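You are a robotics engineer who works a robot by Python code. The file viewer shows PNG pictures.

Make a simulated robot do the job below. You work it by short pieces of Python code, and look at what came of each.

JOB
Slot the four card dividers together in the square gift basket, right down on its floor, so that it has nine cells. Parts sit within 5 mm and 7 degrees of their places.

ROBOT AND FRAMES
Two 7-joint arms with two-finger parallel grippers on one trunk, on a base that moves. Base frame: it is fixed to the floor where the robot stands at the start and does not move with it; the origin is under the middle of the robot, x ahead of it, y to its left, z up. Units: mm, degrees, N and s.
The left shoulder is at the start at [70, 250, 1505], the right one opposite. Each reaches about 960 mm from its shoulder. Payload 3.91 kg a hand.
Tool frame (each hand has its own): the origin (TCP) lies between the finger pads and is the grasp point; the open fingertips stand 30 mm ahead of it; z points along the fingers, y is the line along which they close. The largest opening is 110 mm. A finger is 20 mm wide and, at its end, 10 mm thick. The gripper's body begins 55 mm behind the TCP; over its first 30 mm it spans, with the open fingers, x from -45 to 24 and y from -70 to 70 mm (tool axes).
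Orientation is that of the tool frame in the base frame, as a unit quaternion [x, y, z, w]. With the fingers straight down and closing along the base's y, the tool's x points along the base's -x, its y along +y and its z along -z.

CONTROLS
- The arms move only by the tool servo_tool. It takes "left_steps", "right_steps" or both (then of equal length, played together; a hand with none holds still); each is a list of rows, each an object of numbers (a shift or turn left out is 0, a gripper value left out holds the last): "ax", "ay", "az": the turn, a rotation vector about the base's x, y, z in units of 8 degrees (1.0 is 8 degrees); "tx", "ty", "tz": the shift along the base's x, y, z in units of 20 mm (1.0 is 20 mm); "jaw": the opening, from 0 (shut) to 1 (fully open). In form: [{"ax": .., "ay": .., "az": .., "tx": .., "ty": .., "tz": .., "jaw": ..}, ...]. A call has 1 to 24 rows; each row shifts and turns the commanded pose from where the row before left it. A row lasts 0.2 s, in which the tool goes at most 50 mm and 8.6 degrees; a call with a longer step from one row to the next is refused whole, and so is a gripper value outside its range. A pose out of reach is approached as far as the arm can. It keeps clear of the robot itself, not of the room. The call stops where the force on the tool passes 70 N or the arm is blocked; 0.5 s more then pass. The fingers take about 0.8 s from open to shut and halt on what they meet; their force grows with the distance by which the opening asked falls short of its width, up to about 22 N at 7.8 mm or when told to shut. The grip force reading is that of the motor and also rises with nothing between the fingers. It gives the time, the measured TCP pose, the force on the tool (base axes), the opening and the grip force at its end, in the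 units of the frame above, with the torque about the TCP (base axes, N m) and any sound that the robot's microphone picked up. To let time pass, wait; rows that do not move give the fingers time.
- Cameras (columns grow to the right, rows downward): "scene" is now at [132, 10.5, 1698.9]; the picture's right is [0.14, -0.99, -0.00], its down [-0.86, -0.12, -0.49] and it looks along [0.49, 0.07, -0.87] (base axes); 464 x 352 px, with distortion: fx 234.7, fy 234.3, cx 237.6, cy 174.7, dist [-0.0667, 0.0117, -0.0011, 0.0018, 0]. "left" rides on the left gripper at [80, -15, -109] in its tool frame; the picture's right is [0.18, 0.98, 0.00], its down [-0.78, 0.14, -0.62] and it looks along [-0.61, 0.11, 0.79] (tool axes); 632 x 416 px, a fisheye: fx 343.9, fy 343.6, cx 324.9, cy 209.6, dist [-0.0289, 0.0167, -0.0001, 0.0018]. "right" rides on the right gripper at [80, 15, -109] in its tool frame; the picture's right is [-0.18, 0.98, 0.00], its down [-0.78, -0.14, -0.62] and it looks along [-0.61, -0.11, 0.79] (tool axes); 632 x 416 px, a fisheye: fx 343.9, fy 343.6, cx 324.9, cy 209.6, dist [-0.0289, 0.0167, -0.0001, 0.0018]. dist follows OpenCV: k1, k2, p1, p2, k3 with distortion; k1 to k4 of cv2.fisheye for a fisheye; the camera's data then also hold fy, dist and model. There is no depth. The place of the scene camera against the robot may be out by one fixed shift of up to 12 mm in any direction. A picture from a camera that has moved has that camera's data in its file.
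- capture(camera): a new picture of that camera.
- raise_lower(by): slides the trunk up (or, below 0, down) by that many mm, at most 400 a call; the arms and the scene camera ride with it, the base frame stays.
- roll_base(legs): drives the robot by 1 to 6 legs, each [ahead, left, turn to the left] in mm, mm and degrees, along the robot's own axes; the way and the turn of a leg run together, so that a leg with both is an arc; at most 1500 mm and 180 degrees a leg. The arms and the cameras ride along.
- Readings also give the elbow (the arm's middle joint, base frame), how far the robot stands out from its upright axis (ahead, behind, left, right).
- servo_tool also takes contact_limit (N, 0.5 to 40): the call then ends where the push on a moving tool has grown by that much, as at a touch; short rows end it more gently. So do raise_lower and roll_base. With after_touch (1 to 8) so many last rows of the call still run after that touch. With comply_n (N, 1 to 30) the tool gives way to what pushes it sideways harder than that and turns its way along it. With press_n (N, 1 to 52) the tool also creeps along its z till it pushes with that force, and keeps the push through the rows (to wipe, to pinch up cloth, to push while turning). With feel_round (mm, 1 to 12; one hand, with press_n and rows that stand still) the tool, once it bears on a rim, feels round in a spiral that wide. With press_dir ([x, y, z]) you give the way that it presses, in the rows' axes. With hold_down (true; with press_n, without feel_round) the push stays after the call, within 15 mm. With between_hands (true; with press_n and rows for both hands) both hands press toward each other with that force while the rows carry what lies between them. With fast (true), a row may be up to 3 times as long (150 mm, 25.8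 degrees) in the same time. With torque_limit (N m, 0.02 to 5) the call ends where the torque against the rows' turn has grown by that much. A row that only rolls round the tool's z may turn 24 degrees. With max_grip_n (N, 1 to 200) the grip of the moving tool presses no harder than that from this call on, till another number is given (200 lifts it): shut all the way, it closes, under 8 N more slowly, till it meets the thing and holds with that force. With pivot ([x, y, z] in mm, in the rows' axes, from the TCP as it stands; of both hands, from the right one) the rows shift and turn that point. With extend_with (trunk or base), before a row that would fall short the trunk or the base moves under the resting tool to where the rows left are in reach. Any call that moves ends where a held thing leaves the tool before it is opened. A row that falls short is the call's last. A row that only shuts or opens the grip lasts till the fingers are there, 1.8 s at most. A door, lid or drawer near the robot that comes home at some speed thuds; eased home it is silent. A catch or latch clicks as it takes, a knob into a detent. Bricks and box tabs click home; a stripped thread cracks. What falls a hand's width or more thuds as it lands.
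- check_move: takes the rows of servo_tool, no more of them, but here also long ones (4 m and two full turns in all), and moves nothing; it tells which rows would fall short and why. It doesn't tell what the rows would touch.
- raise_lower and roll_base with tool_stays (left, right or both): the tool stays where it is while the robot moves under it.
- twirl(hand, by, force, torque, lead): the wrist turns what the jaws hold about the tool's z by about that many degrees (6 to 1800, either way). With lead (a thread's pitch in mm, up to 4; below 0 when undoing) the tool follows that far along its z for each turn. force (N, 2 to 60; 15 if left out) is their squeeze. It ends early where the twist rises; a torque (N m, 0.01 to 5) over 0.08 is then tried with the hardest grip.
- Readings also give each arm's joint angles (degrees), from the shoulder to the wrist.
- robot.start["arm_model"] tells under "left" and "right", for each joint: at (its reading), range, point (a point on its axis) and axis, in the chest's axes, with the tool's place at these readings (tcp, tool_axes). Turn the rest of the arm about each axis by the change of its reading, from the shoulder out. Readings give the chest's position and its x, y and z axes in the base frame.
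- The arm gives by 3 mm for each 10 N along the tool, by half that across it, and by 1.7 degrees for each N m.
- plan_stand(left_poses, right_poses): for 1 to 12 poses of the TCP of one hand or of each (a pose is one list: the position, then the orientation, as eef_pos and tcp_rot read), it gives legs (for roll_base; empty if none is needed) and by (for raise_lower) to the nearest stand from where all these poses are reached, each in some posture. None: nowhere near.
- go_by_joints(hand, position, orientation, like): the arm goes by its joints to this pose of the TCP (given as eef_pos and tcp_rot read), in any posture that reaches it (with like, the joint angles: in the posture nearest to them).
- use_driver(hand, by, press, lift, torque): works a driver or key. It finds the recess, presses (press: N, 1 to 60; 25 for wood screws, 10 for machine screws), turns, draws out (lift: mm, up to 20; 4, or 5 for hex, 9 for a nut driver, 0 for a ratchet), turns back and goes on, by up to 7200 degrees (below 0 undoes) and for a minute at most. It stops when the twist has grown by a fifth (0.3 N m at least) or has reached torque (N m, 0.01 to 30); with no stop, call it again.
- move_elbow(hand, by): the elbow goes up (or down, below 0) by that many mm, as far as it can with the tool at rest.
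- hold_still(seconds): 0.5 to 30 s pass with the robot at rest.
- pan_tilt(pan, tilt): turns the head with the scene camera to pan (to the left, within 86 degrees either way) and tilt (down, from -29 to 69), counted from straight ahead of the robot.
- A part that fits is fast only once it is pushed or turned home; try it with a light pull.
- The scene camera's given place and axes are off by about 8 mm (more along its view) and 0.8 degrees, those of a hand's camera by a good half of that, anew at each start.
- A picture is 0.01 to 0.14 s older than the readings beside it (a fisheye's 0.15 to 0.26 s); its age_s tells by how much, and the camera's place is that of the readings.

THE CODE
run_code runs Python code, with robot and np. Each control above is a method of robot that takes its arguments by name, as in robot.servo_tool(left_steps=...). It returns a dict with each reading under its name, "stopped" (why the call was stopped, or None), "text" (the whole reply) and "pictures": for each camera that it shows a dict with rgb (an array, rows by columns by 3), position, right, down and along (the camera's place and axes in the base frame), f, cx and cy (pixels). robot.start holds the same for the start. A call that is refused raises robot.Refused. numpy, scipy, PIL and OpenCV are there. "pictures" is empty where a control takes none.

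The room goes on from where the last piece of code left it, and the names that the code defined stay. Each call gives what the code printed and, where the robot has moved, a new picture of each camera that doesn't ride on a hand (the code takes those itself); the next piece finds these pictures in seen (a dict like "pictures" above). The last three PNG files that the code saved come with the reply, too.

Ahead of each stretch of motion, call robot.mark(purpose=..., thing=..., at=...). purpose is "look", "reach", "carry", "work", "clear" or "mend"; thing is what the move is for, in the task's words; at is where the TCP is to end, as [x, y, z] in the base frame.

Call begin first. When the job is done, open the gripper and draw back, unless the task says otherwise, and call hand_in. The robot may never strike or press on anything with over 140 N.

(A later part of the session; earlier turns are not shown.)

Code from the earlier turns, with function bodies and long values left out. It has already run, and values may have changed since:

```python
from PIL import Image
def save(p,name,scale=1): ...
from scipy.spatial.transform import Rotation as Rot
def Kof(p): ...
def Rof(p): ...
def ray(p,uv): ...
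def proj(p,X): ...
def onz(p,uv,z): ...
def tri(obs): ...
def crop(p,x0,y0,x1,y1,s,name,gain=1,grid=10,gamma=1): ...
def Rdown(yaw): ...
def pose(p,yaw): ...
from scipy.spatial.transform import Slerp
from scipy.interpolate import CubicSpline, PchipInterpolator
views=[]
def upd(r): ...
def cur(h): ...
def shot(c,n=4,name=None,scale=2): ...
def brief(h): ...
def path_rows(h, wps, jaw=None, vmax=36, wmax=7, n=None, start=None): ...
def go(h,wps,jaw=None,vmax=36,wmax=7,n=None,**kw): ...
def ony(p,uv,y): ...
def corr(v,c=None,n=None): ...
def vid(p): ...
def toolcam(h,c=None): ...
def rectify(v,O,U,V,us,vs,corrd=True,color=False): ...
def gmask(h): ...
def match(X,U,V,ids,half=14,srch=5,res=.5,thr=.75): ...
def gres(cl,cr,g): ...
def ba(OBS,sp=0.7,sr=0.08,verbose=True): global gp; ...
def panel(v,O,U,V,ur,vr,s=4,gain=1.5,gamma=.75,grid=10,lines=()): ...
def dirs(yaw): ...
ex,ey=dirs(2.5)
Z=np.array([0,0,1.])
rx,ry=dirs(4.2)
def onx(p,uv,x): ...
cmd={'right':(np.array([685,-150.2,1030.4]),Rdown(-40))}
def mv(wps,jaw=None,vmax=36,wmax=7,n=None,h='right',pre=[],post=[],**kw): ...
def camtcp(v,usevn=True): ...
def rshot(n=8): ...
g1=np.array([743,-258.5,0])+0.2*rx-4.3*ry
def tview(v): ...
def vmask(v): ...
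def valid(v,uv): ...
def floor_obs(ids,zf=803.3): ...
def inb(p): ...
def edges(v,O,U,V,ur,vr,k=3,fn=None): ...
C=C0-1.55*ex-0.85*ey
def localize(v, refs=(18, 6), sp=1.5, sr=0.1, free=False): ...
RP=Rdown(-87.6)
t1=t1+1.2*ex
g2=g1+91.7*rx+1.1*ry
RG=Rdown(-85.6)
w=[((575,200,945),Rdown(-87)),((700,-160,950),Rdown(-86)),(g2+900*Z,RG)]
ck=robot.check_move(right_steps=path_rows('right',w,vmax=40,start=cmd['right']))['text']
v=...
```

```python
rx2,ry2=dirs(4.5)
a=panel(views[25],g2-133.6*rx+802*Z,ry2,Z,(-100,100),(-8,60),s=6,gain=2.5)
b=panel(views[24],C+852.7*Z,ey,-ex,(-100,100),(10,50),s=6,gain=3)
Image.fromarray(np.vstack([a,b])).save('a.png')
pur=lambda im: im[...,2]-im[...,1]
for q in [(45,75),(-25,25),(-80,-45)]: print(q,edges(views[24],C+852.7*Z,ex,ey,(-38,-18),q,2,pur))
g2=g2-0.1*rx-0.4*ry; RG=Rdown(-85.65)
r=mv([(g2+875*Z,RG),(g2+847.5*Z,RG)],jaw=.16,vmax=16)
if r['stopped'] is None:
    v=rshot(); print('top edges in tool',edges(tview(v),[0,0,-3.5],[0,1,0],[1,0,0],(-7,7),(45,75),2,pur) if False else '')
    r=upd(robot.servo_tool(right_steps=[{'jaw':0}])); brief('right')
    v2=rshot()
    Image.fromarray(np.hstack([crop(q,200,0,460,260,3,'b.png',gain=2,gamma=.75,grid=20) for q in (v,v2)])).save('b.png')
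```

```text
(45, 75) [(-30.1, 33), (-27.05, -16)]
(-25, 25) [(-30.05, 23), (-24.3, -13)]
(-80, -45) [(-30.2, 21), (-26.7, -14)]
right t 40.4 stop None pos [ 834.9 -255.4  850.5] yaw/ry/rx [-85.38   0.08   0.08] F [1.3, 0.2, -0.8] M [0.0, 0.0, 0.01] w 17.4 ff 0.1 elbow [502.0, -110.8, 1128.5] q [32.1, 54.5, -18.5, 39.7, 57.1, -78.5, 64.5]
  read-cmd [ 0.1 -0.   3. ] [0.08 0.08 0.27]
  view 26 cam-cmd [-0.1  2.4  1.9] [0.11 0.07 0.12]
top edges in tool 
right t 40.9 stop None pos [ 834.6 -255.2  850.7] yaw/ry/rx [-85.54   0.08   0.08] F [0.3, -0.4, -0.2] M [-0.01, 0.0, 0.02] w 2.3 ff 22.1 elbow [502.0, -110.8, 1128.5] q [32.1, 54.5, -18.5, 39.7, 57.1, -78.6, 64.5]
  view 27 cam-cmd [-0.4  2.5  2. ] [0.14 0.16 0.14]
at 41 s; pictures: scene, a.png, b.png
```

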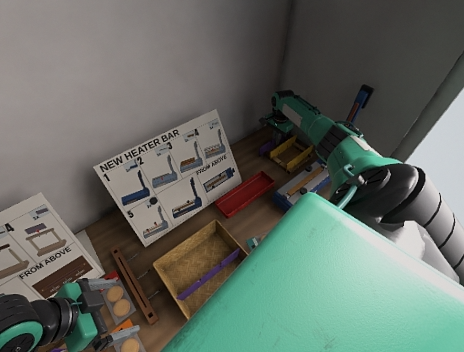

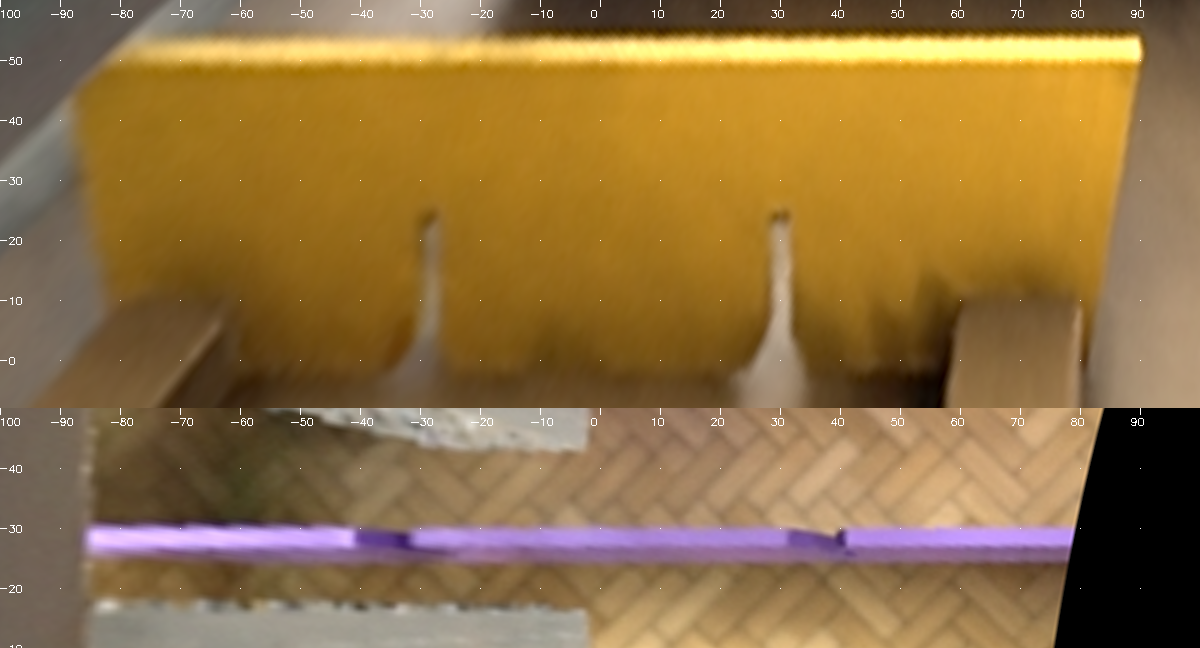

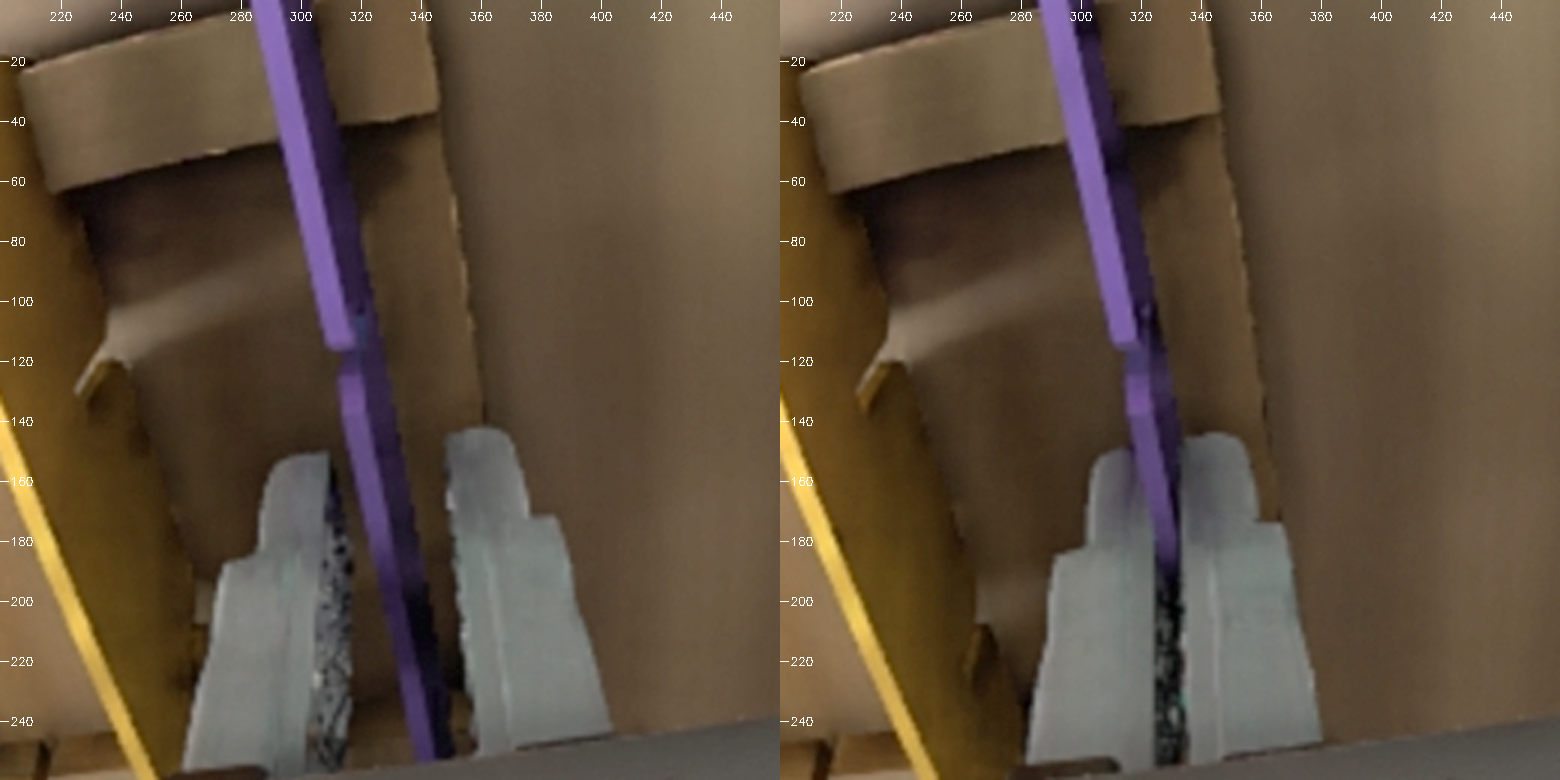

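```python
def path_rows(h,wps,jaw=None,vmax=36,wmax=7,n=None,start=None):
    p0,R0=start or cur(h)
    Ps=np.array([p0]+[np.array(w[0],float) for w in wps]); Rs=[R0]+[w[1] for w in wps]
    c=[0]
    for i in range(1,len(Ps)):
        vm=wps[i-1][2] if len(wps[i-1])>2 else vmax
        c.append(c[-1]+max(np.linalg.norm(Ps[i]-Ps[i-1])/vm,np.degrees((Rs[i]*Rs[i-1].inv()).magnitude())/wmax,1e-3))
    c=np.array(c); f=PchipInterpolator(c,Ps); sl=Slerp(c,Rot.concatenate(Rs))
    if n is None: n=int(min(24,max(2,np.ceil(c[-1]+2))))
    w=np.ones(n)
    if n>=5: w[[0,-1]]=.35; w[[1,-2]]=.75
    elif n>=3: w[[0,-1]]=.6
    s=np.r_[0,np.cumsum(w)]/w.sum()*c[-1]; s[-1]=c[-1]
    P=f(s); R=sl(s); rows=[]
    for i in range(n):
        d=(P[i+1]-P[i])/20; a=np.degrees((R[i+1]*R[i].inv()).as_rotvec())/8
        row=dict(tx=float(d[0]),ty=float(d[1]),tz=float(d[2]),ax=float(a[0]),ay=float(a[1]),az=float(a[2]))
        if jaw is not None: row['jaw']=float(jaw)
        rows.append(row)
    return rows
def preview(w,**kw):
    rows=path_rows('right',w,start=cmd['right'],**kw); d=np.array([[r['tx'],r['ty'],r['tz']] for r in rows])*20
    print(len(rows),'max step',np.linalg.norm(d,axis=1).max().round(1),max(abs(r['az'])*8 for r in rows)); print((cmd['right'][0]+np.cumsum(d,0)).round(0).astype(int).tolist())
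    t=robot.check_move(right_steps=rows)['text']; print(t); return t.startswith('every') and np.linalg.norm(d,axis=1).max()<50
t2=C+30.3*ex-0.8*ey
robot.mark(purpose='carry',thing='card divider',at=(t2+850*Z).tolist())
w=[(g2+912*Z,RG,20),((715,-170,950),Rdown(-86)),((615,150,950),Rdown(-87)),(t2+912*Z,RP,32)]
if preview(w,vmax=40):
    r=mv(w,vmax=40)
    v=rshot(); localize(v); save(v,'a.png',2)
```

```text
23 max step 49.6 0.11937271770940237
[[835, -255, 856], [835, -255, 872], [835, -255, 892], [835, -255, 908], [827, -251, 921], [795, -233, 934], [754, -206, 944], [721, -177, 950], [703, -150, 950], [687, -117, 950], [673, -82, 950], [661, -43, 950], [650, -3, 950], [640, 37, 950], [631, 76, 950], [623, 113, 950], [615, 148, 950], [609, 179, 948], [603, 209, 942], [598, 239, 934], [594, 267, 924], [591, 287, 916], [590, 296, 912]]
every row is in reach
right t 46.5 stop None pos [588.1 295.9 916.1] yaw/ry/rx [-87.57   0.16  -0.17] F [0.8, 0.3, -0.7] M [-0.01, 0.02, 0.01] w 2.3 ff 22.1 elbow [442.6, -30.1, 1008.8] q [15.3, 37.7, -43.8, 128.6, 39.7, -108.0, 156.1]
  read-cmd [-2.  -0.4  4.1] [-0.17  0.16  0.03]
  view 28 cam-cmd [-2.8  0.9  2.5] [-0.23  0.18  0.07]
  loc 28 57 [ 0.87  0.33  1.56 -0.02 -0.01  0.02] rms 0.07 TCP in basket [ 28.51   0.45 916.06] yaw/ry/rx [-87.51   0.17  -0.25] cmd [ 30.3  -0.8 912. ]
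at 46 s; pictures: scene, a.png
```

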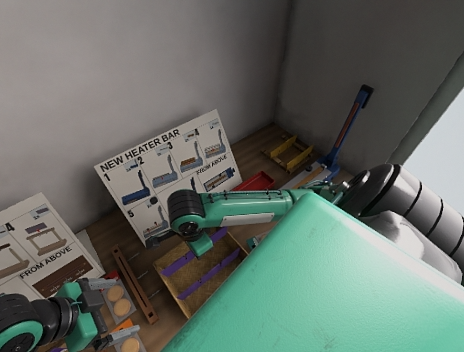

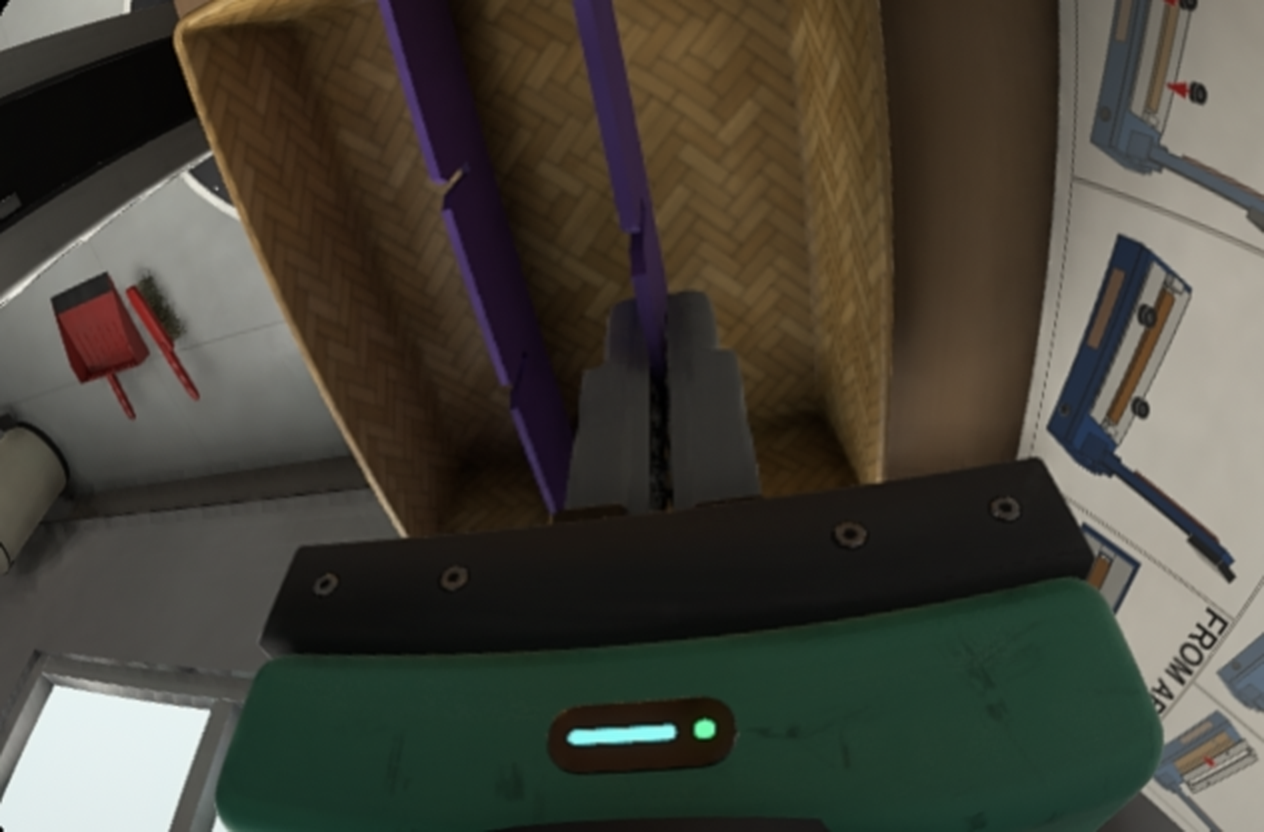

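```python
for z in (852.7,854.2):
    print(z,[edges(views[28],C+z*Z,ex,ey,(-36,-24),q,1,pur) for q in [(45,75),(-25,25),(-80,-45)]])
t2=t2+0.8*ex-.3*ey
r=mv([(t2+885*Z,RP),(t2+852.5*Z,RP)],vmax=16)
v=rshot(); localize(v); save(v,'a.png',2)
Image.fromarray(np.vstack([panel(views[i],C+854.2*Z,ey,-ex,(-100,100),(5,45),s=7,gain=3) for i in (23,24,28,v['id'])])).save('b.png')
```

```text
852.7 [[(-30.4, 37)], [(-30.4, 27)], [(-30.55, 16)]]
854.2 [[(-29.85, 37)], [(-29.8, 27)], [(-29.95, 16)]]
right t 47.9 stop None pos [591.8 296.  856. ] yaw/ry/rx [-87.49   0.16  -0.17] F [0.5, 0.5, -0.4] M [-0.01, -0.01, 0.02] w 2.3 ff 22.3 elbow [424.4, -30.6, 1000.2] q [11.8, 37.4, -46.0, 121.9, 34.6, -99.9, 152.6]
  read-cmd [ 0.9 -0.   3.5] [-0.17  0.16  0.11]
  view 29 cam-cmd [-0.2  0.6  2.4] [-0.26  0.15  0.21]
  loc 29 20 [ 0.06 -0.36  3.78 -0.04 -0.03  0.  ] rms 0.24 TCP in basket [ 31.    -0.97 858.73] yaw/ry/rx [-87.39   0.12  -0.3 ] cmd [ 31.1  -1.1 852.5]
at 48 s; pictures: scene, a.png, b.png
```

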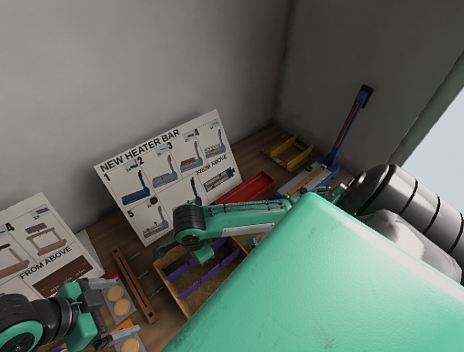

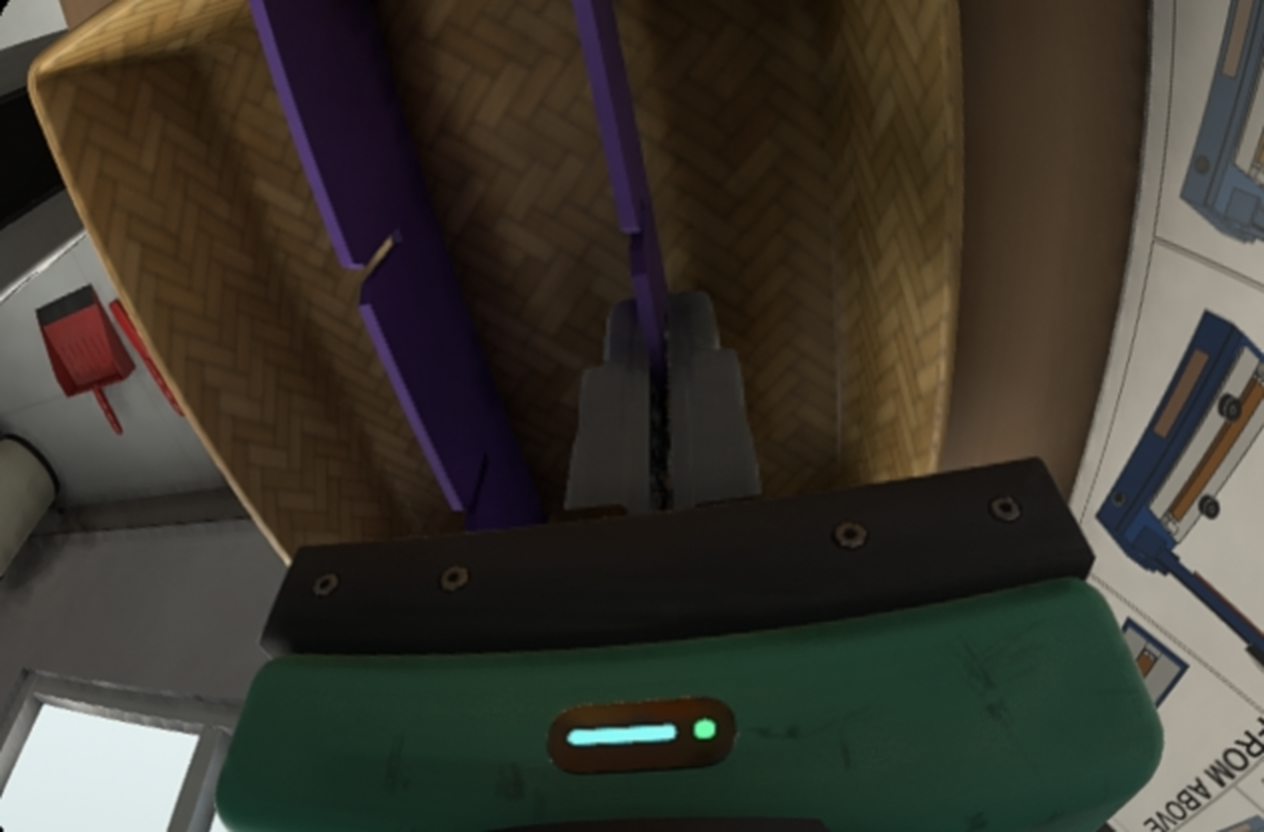

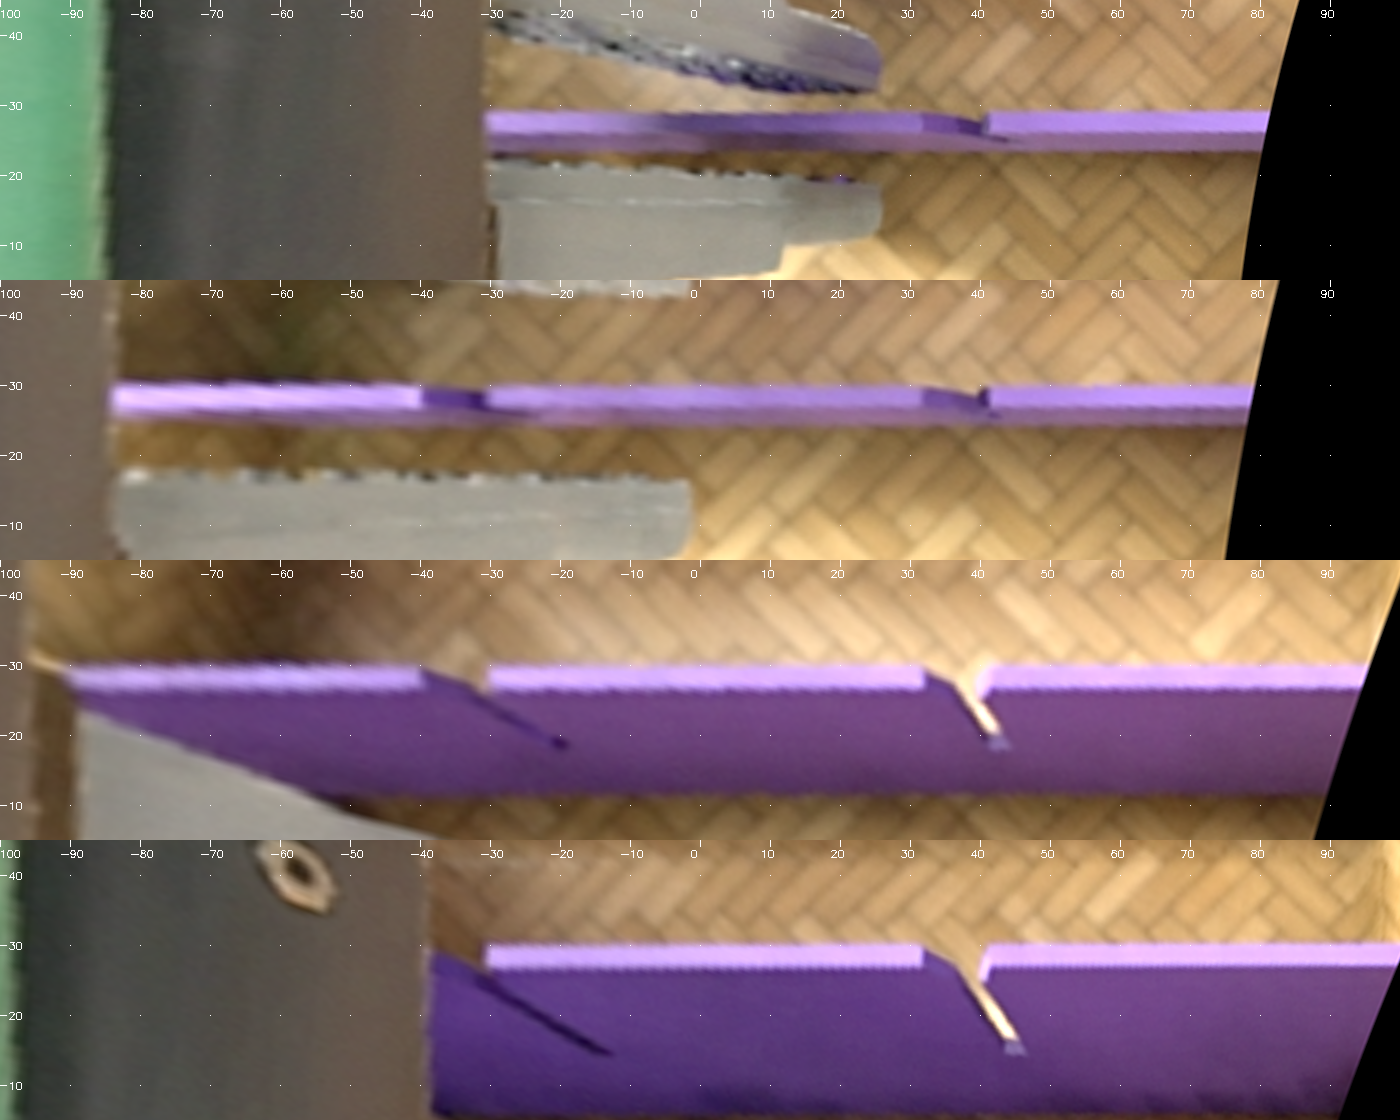

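```python
t2=t2-0.8*ex+.4*ey
RP2=Rot.from_rotvec(np.radians([.35,-.12,0]))*RP
p0=cmd['right'][0]
r=mv([(t2+848*Z,RP2),(t2+841*Z,RP2)],n=10,contact_limit=2.5)
v=rshot(n=16); localize(v,refs=(18,24,28)); 
Image.fromarray(np.vstack([panel(views[i],C+853.7*Z,ey,-ex,(-100,100),(-40,40),s=7,gain=3) for i in (28,v['id'])])).save('b.png')
for q in [(45,75),(15,28)]: print(edges(v,C+853.7*Z,ex,ey,(-36,-24),q,1,pur),edges(v,C+853.7*Z,ex,ey,(24,32),q,1,pur))
```

```text
right t 49.7 stop stopped in row 7 (right hand): the force on the tool changed by as much as was asked; the commanded pose now lies on the row's line, as far along as the tool got pos [590.4 295.6 851.9] yaw/ry/rx [-87.65  -0.08   0.24] F [-0.3, -0.1, 0.4] M [-0.01, 0.0, 0.0] w 2.3 ff 21.4 elbow [423.2, -36.0, 1004.4] q [11.7, 38.0, -46.7, 121.7, 34.5, -98.4, 153.0]
STOPPED clock: 49.7
left_eef_pos: [550.5, 517.4, 981.1]
left_tcp_rot: [0.666, 0.699, -0.179, 0.187]
left_contact_force: [-0.7, 0.5, 0.3]
left_moment: [0.03, -0.02, 0.03]
left_gripper_width: 109.9
left_finger_force: 0.0
left_joint angles: [46.7, 39.9, -73.9, 127.9, 64.9, -69.8, -17.7]
left_elbow: [406.6, 951.3, 1101.8]
right_eef_pos: [590.4, 295.6, 851.9]
right_tcp_rot: [0.692, 0.721, 0.002, -0.001]
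right_contact_force: [-0.3, -0.1, 0.4]
right_moment: [-0.01, 0.0, 0.0]
right_gripper_width: 2.3
right_finger_force: 21.4
right_joint angles: [11.7, 38.0, -46.7, 121.7, 34.5, -98.4, 153.0]
right_elbow: [423.2, -36.0, 1004.4]
right joints allow a turn about the tool's z of: [70.0, -360.0]
trunk travel left (down, up): [-753.0, 187.0]
robot x, y, heading: [188.1, 413.6, 10.4]
stands out: [448.0, 290.0, 568.0, 569.0]
chest position: [194.2, 414.1, 1318.8]
chest axes: [[0.984, 0.178, -0.0027], [-0.178, 0.984, 0.0001], [0.0027, 0.0003, 1.0]]
head pan, tilt: [-48.0, 50.1]
stopped in row 7 (right hand): the force on the tool changed by as much as was asked; the commanded pose now lies on the row's line, as far along as the tool got
  read-cmd [-0.5 -0.4 -0.6] [ 0.24 -0.08 -0.05]
  view 30 cam-cmd [-1.4 -0.4 -2.1] [0.08 0.04 0.11]
  loc 30 40 [ 0.43  0.53  0.39 -0.05 -0.09  0.03] rms 0.32 TCP in basket [ 30.4   -1.   850.84] yaw/ry/rx [-87.46  -0.05   0.04] cmd [ 31.1  -1.1 852.5]
[(-30.1, 46)] [(28.9, 40)]
[(-30.05, 36)] [(28.85, 16)]
at 50 s; pictures: scene, b.png
```

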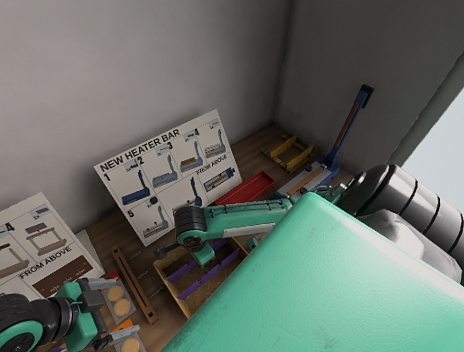

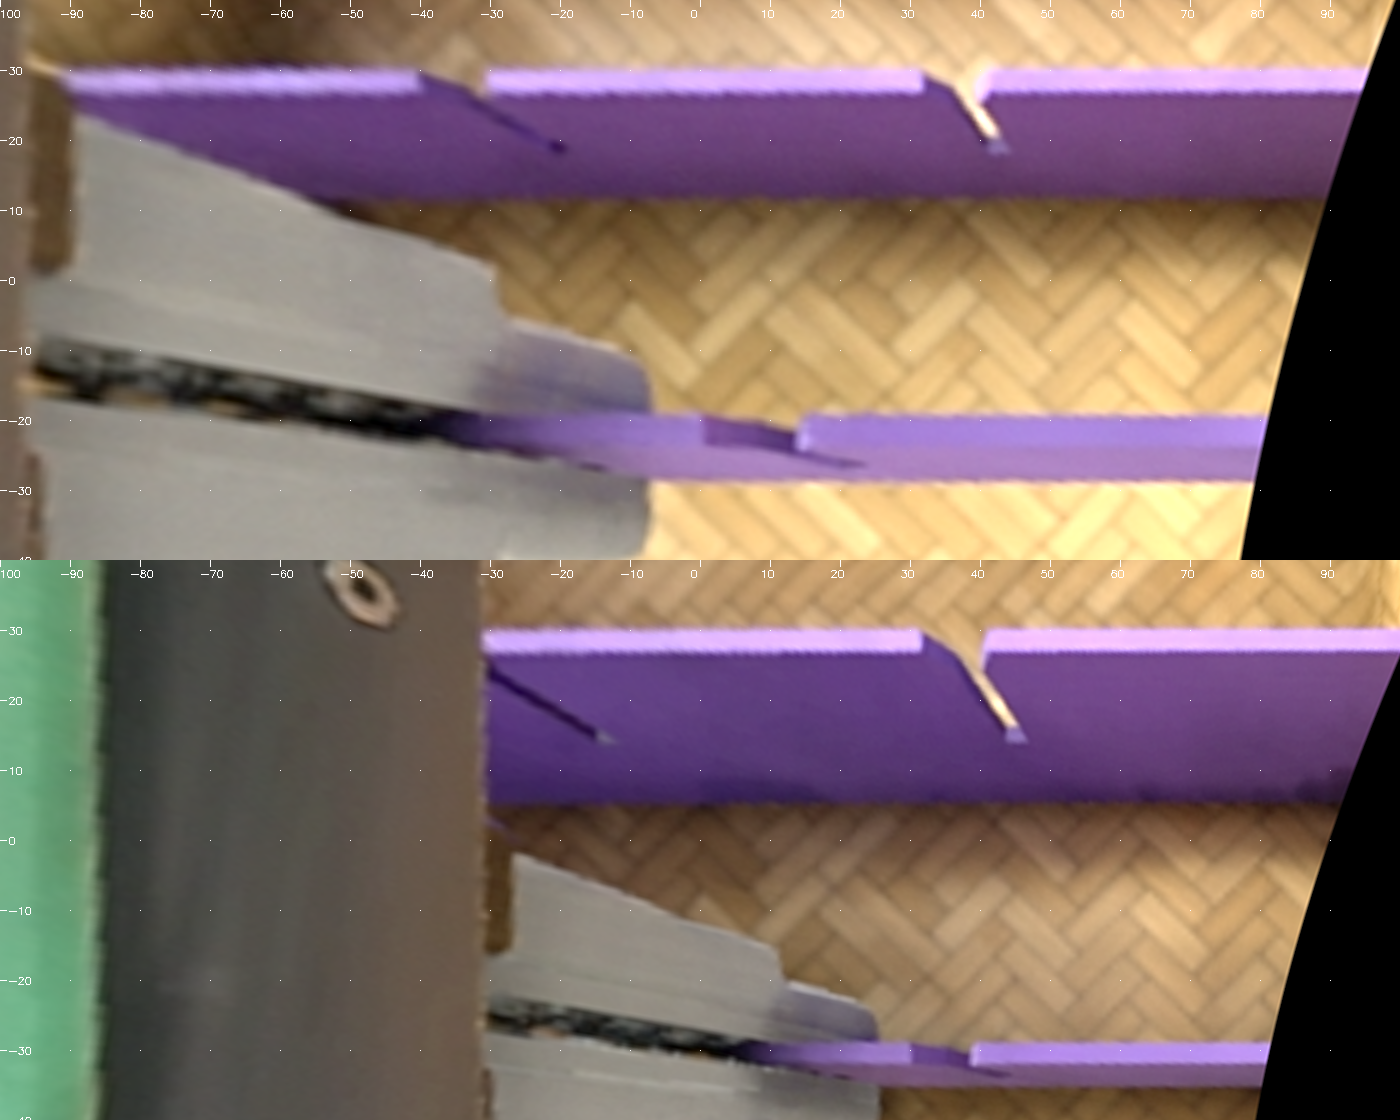

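```python
cmd['right']=(t2+846.0*Z,RP2)
t2=t2+1.0*ey-0.15*ex
r=mv([(t2+845.6*Z,RP2)],n=1)
robot.mark(purpose='clear',thing='card divider',at=(t2+905*Z).tolist())
r=upd(robot.servo_tool(right_steps=[{'jaw':.14}])); brief('right')
v=rshot(n=12); localize(v,refs=(18,24,28)); 
Image.fromarray(panel(v,C+853.7*Z,ey,-ex,(-100,100),(-50,40),s=7,gain=3)).save('b.png')
for q in [(45,75),(15,28)]: print(edges(v,C+853.7*Z,ex,ey,(-36,-24),q,1,pur),edges(v,C+853.7*Z,ex,ey,(24,32),q,1,pur))
```

```text
right t 50.4 stop None pos [590.4 296.1 851.8] yaw/ry/rx [-87.65  -0.16   0.17] F [-0.4, -0.7, 1.9] M [-0.04, 0.01, 0.01] w 2.3 ff 22.1 elbow [423.8, -35.2, 1004.1] q [11.8, 37.9, -46.8, 121.6, 34.4, -98.5, 153.0]
  read-cmd [ 0.5 -1.3  6.2] [-0.18 -0.04 -0.05]
right t 50.9 stop None pos [591.6 297.3 850.7] yaw/ry/rx [-87.65   0.     0.16] F [1.2, 0.5, -0.4] M [-0.04, 0.0, -0.02] w 15.4 ff 0.0 elbow [423.3, -33.0, 1000.3] q [11.9, 37.7, -46.9, 121.4, 34.4, -98.5, 153.0]
  view 31 cam-cmd [-0.1  0.9  2.5] [-0.2   0.12  0.02]
  loc 31 34 [ 0.36 -0.71  1.64 -0.02 -0.02  0.09] rms 0.39 TCP in basket [ 30.58   0.43 849.76] yaw/ry/rx [-87.49  -0.02   0.12] cmd [ 30.15   0.3  845.6 ]
[(-30.2, 44)] [(28.85, 40)]
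[(-30.1, 37)] [(28.85, 20)]
at 51 s; pictures: scene, b.png
```

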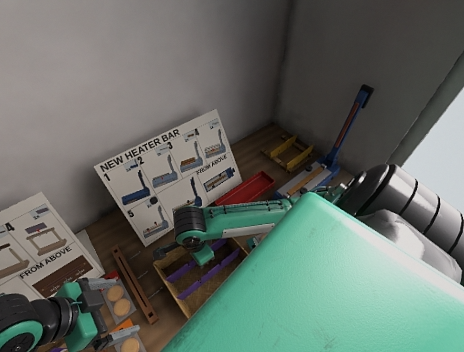

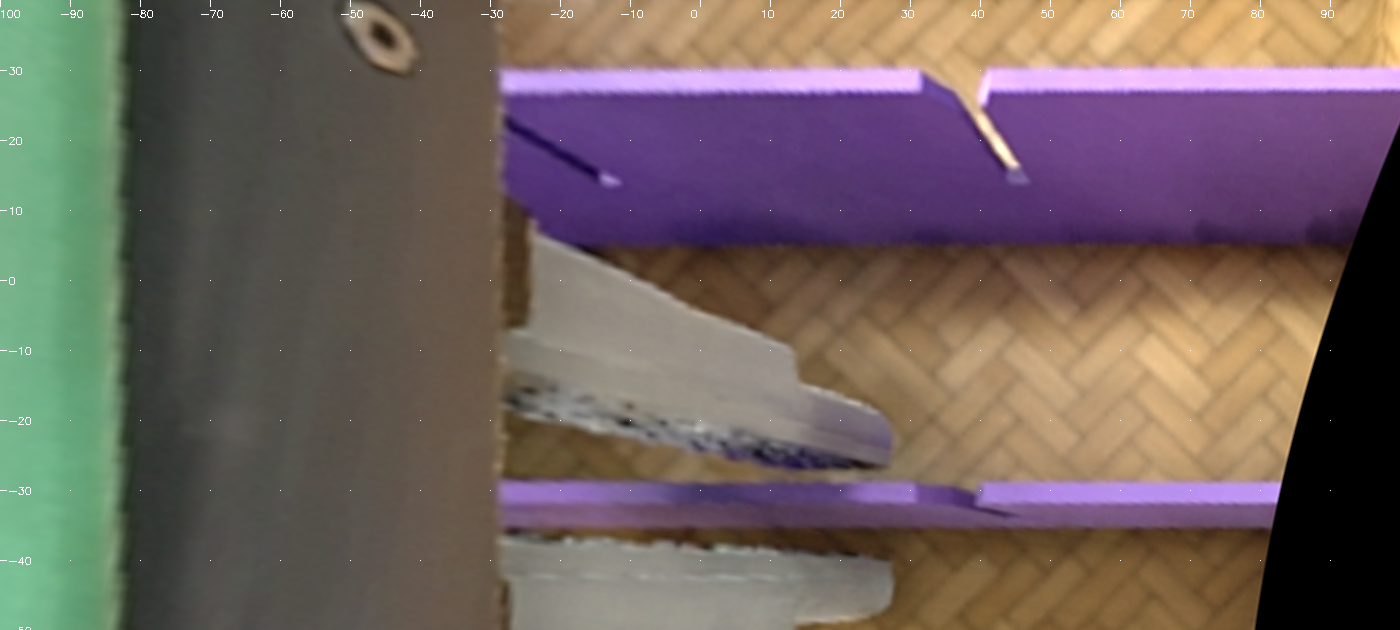

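```python
cmd['right']=(cmd['right'][0]+4*Z,cmd['right'][1])
RP2=Rot.from_rotvec(np.radians([.2,-.1,0]))*RP
r=mv([(t2+875*Z,RP2),(t2+903*Z,RP2)],jaw=.2,vmax=18)
v=rshot(n=12); localize(v,refs=(18,24,28)); VB=v
Image.fromarray(panel(v,C+853.7*Z,ey,-ex,(-100,100),(-50,40),s=7,gain=3)).save('a.png')
for q in [(45,75),(0,28),(-28,-5),(-75,-45)]: print(edges(v,C+853.7*Z,ex,ey,(-36,-24),q,1,pur),edges(v,C+853.7*Z,ex,ey,(24,32),q,1,pur))
g3=g2-45.4*rx+.5*ry
robot.mark(purpose='reach',thing='card divider',at=(g3+850*Z).tolist())
w=[((605,200,940),Rdown(-87)),((700,-160,945),Rdown(-86)),(g3+902*Z,RG,32)]
if preview(w,vmax=40):
    r=mv(w,vmax=40)
    v=rshot()
    Image.fromarray(panel(v,g3+852*Z,rx2,ry2,(-60,60),(-100,100),s=5,gain=2)).save('b.png')
    print('tcp in rack frame',[(camtcp(v)[0]-g3)@a for a in (rx2,ry2,Z)])
    for q in [(45,75),(0,28),(-75,-45)]: print(edges(v,g3+852*Z,rx2,ry2,(-8,8),q,2),edges(v,g3+852*Z,rx2,ry2,(-52,-38),q,2))
    l=shot('left',n=8); crop(l,200,55,440,260,5,'c.png',gain=1.3,gamma=.75)
```

```text
right t 52.4 stop None pos [589.7 295.7 904.8] yaw/ry/rx [-87.65   0.01   0.32] F [0.6, -0.2, 0.4] M [0.01, -0.02, -0.02] w 22.2 ff 0.0 elbow [433.7, -32.7, 1006.5] q [14.1, 37.7, -43.8, 127.6, 38.4, -106.2, 155.1]
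  read-cmd [-0.2 -1.7  1.8] [ 0.12  0.11 -0.05]
  view 32 cam-cmd [-1.8 -0.   0.3] [0.03 0.18 0.01]
  loc 32 62 [ 0.94 -0.42 -5.09 -0.06 -0.02  0.06] rms 0.19 TCP in basket [ 29.42  -0.23 898.28] yaw/ry/rx [-87.54   0.06   0.17] cmd [ 30.15   0.3  903.  ]
[(-30.05, 40)] [(29.0, 35)]
[(-30.0, 32)] [(28.95, 23)]
[(-29.95, 25)] [(28.8, 22)]
[(-30.2, 7)] [(28.6, 16)]
19 max step 41.1 0.216103635581749
[[592, 285, 909], [595, 259, 922], [601, 224, 936], [607, 188, 940], [614, 151, 941], [622, 112, 942], [630, 72, 943], [639, 32, 944], [648, -8, 944], [658, -46, 945], [669, -83, 945], [681, -116, 945], [693, -146, 945], [707, -173, 944], [724, -197, 938], [744, -219, 928], [765, -239, 916], [782, -252, 906], [790, -258, 902]]
every row is in reach
right t 57.4 stop None pos [ 789.5 -257.7  902.4] yaw/ry/rx [-85.38   0.    -0.  ] F [-1.1, 1.0, 0.2] M [0.01, 0.0, 0.02] w 22.2 ff 0.0 elbow [436.0, -167.5, 1170.3] q [17.7, 67.1, -18.7, 59.3, 70.9, -79.2, 74.1]
  read-cmd [-0.   0.5  0.4] [0.   0.   0.27]
  view 33 cam-cmd [-0.5  0.2 -0.2] [-0.01  0.01  0.1 ]
tcp in rack frame [np.float64(-0.4472420349682186), np.float64(0.19501869495382101), np.float64(901.8093728504294)]
[(-2.85, 31), (0.25, -55)] [(-50.9, 1), (-38.35, -4)]
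[(-2.85, 17), (0.2, -23)] [(-43.75, 1), (-38.75, 0)]
[(-2.95, 21), (0.25, -25)] [(-47.4, 0), (-38.6, -1)]
at 57 s; pictures: scene, a.png, b.png, c.png
```

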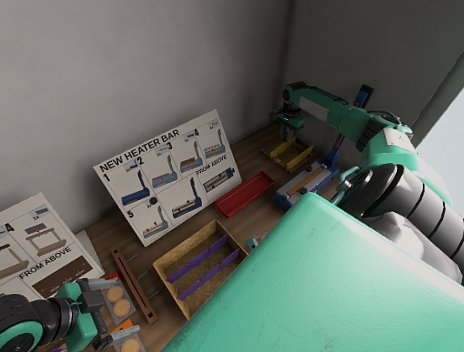

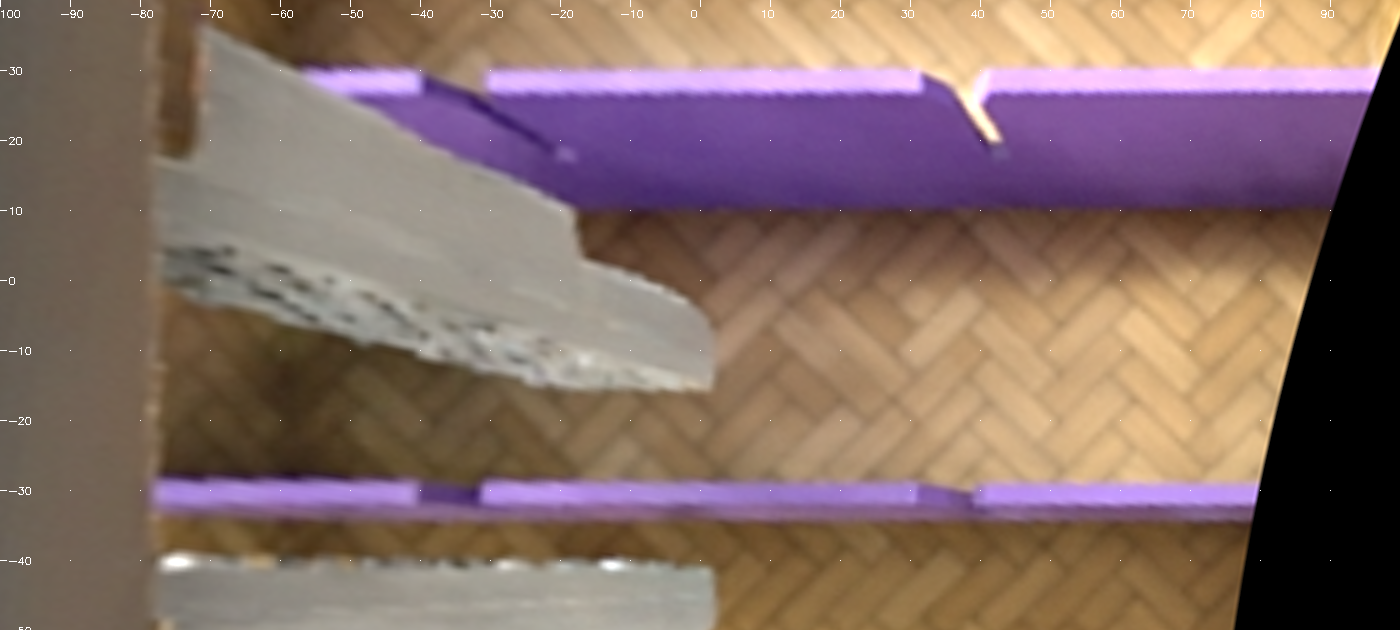

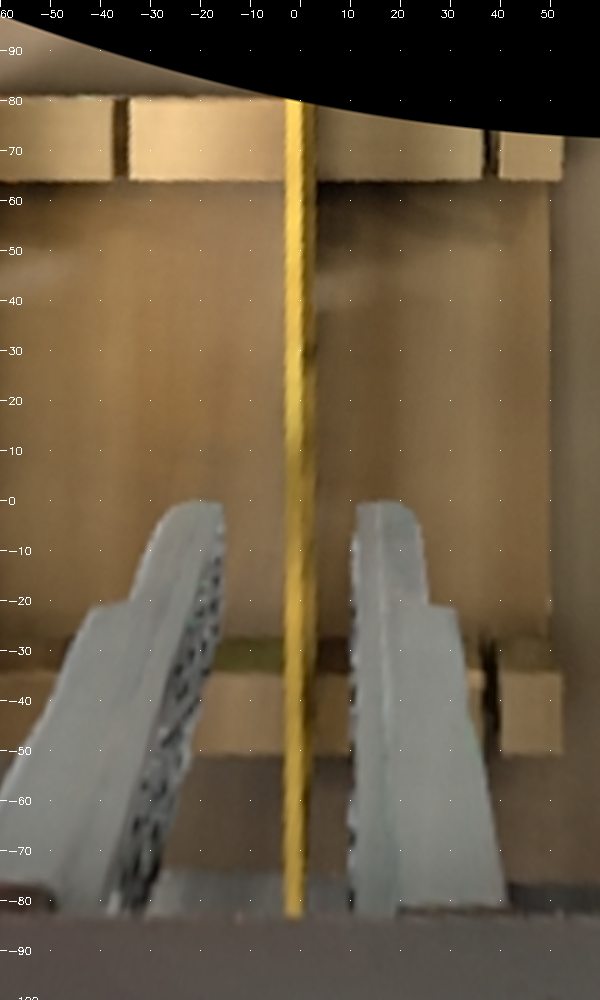

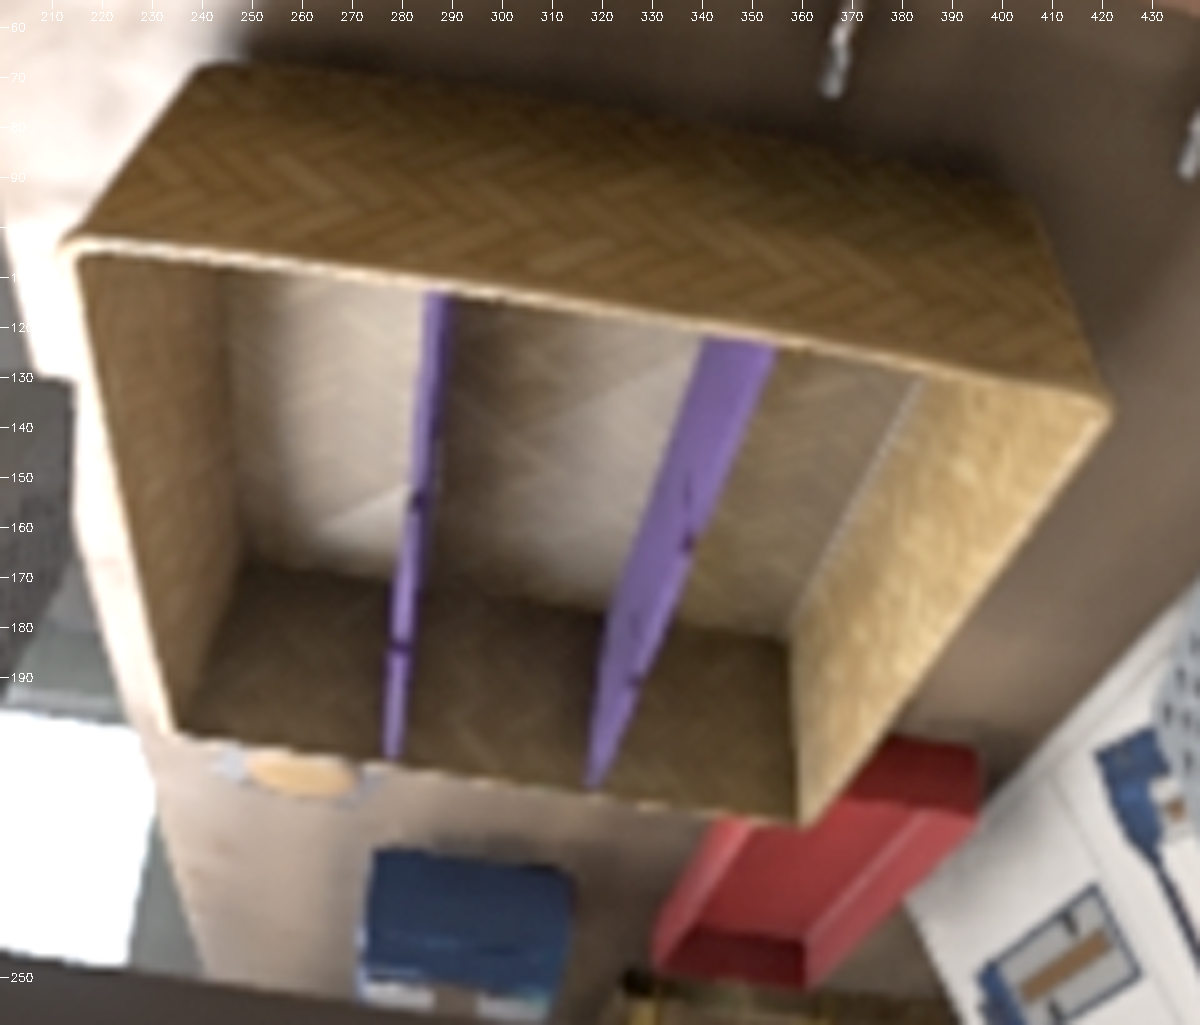

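```python
g3=g3-0.8*rx-1.0*ry
r=mv([(g3+877*Z,RG),(g3+851*Z,RG)],jaw=.16,vmax=16)
if r['stopped'] is None:
    v=rshot()
    r=upd(robot.servo_tool(right_steps=[{'jaw':0}])); brief('right')
    v2=rshot()
    Image.fromarray(np.hstack([crop(q,200,0,460,260,3,'b.png',gain=2,gamma=.75,grid=20) for q in (v,v2)])).save('b.png')
    save(v2,'a.png',2)
    p,R=camtcp(v2)
    Image.fromarray(panel(v2,p+R.apply([0,0,-2]),R.apply([0,1,0]),R.apply([1,0,0]),(-110,60),(-60,110),s=5,gain=2)).save('c.png')
```

```text
right t 58.9 stop None pos [ 789.4 -259.2  850.4] yaw/ry/rx [-85.38   0.08   0.08] F [-0.5, -0.1, -0.1] M [0.01, 0.03, -0.03] w 17.1 ff 0.1 elbow [446.0, -147.3, 1142.2] q [19.1, 62.3, -20.2, 52.8, 68.2, -75.5, 70.9]
  read-cmd [ 0.6  0.  -0.6] [0.08 0.08 0.27]
  view 35 cam-cmd [-0.2  1.1 -1.5] [0.08 0.09 0.14]
right t 59.5 stop None pos [ 788.2 -260.   851.3] yaw/ry/rx [-85.38   0.08   0.08] F [0.7, 0.2, -0.3] M [0.0, 0.02, 0.01] w 2.2 ff 22.3 elbow [448.5, -149.1, 1142.8] q [19.4, 62.3, -20.2, 52.6, 68.1, -75.6, 70.8]
  view 36 cam-cmd [-0.1  0.4 -1.5] [0.16 0.01 0.14]
at 60 s; pictures: scene, b.png, a.png, c.png
```

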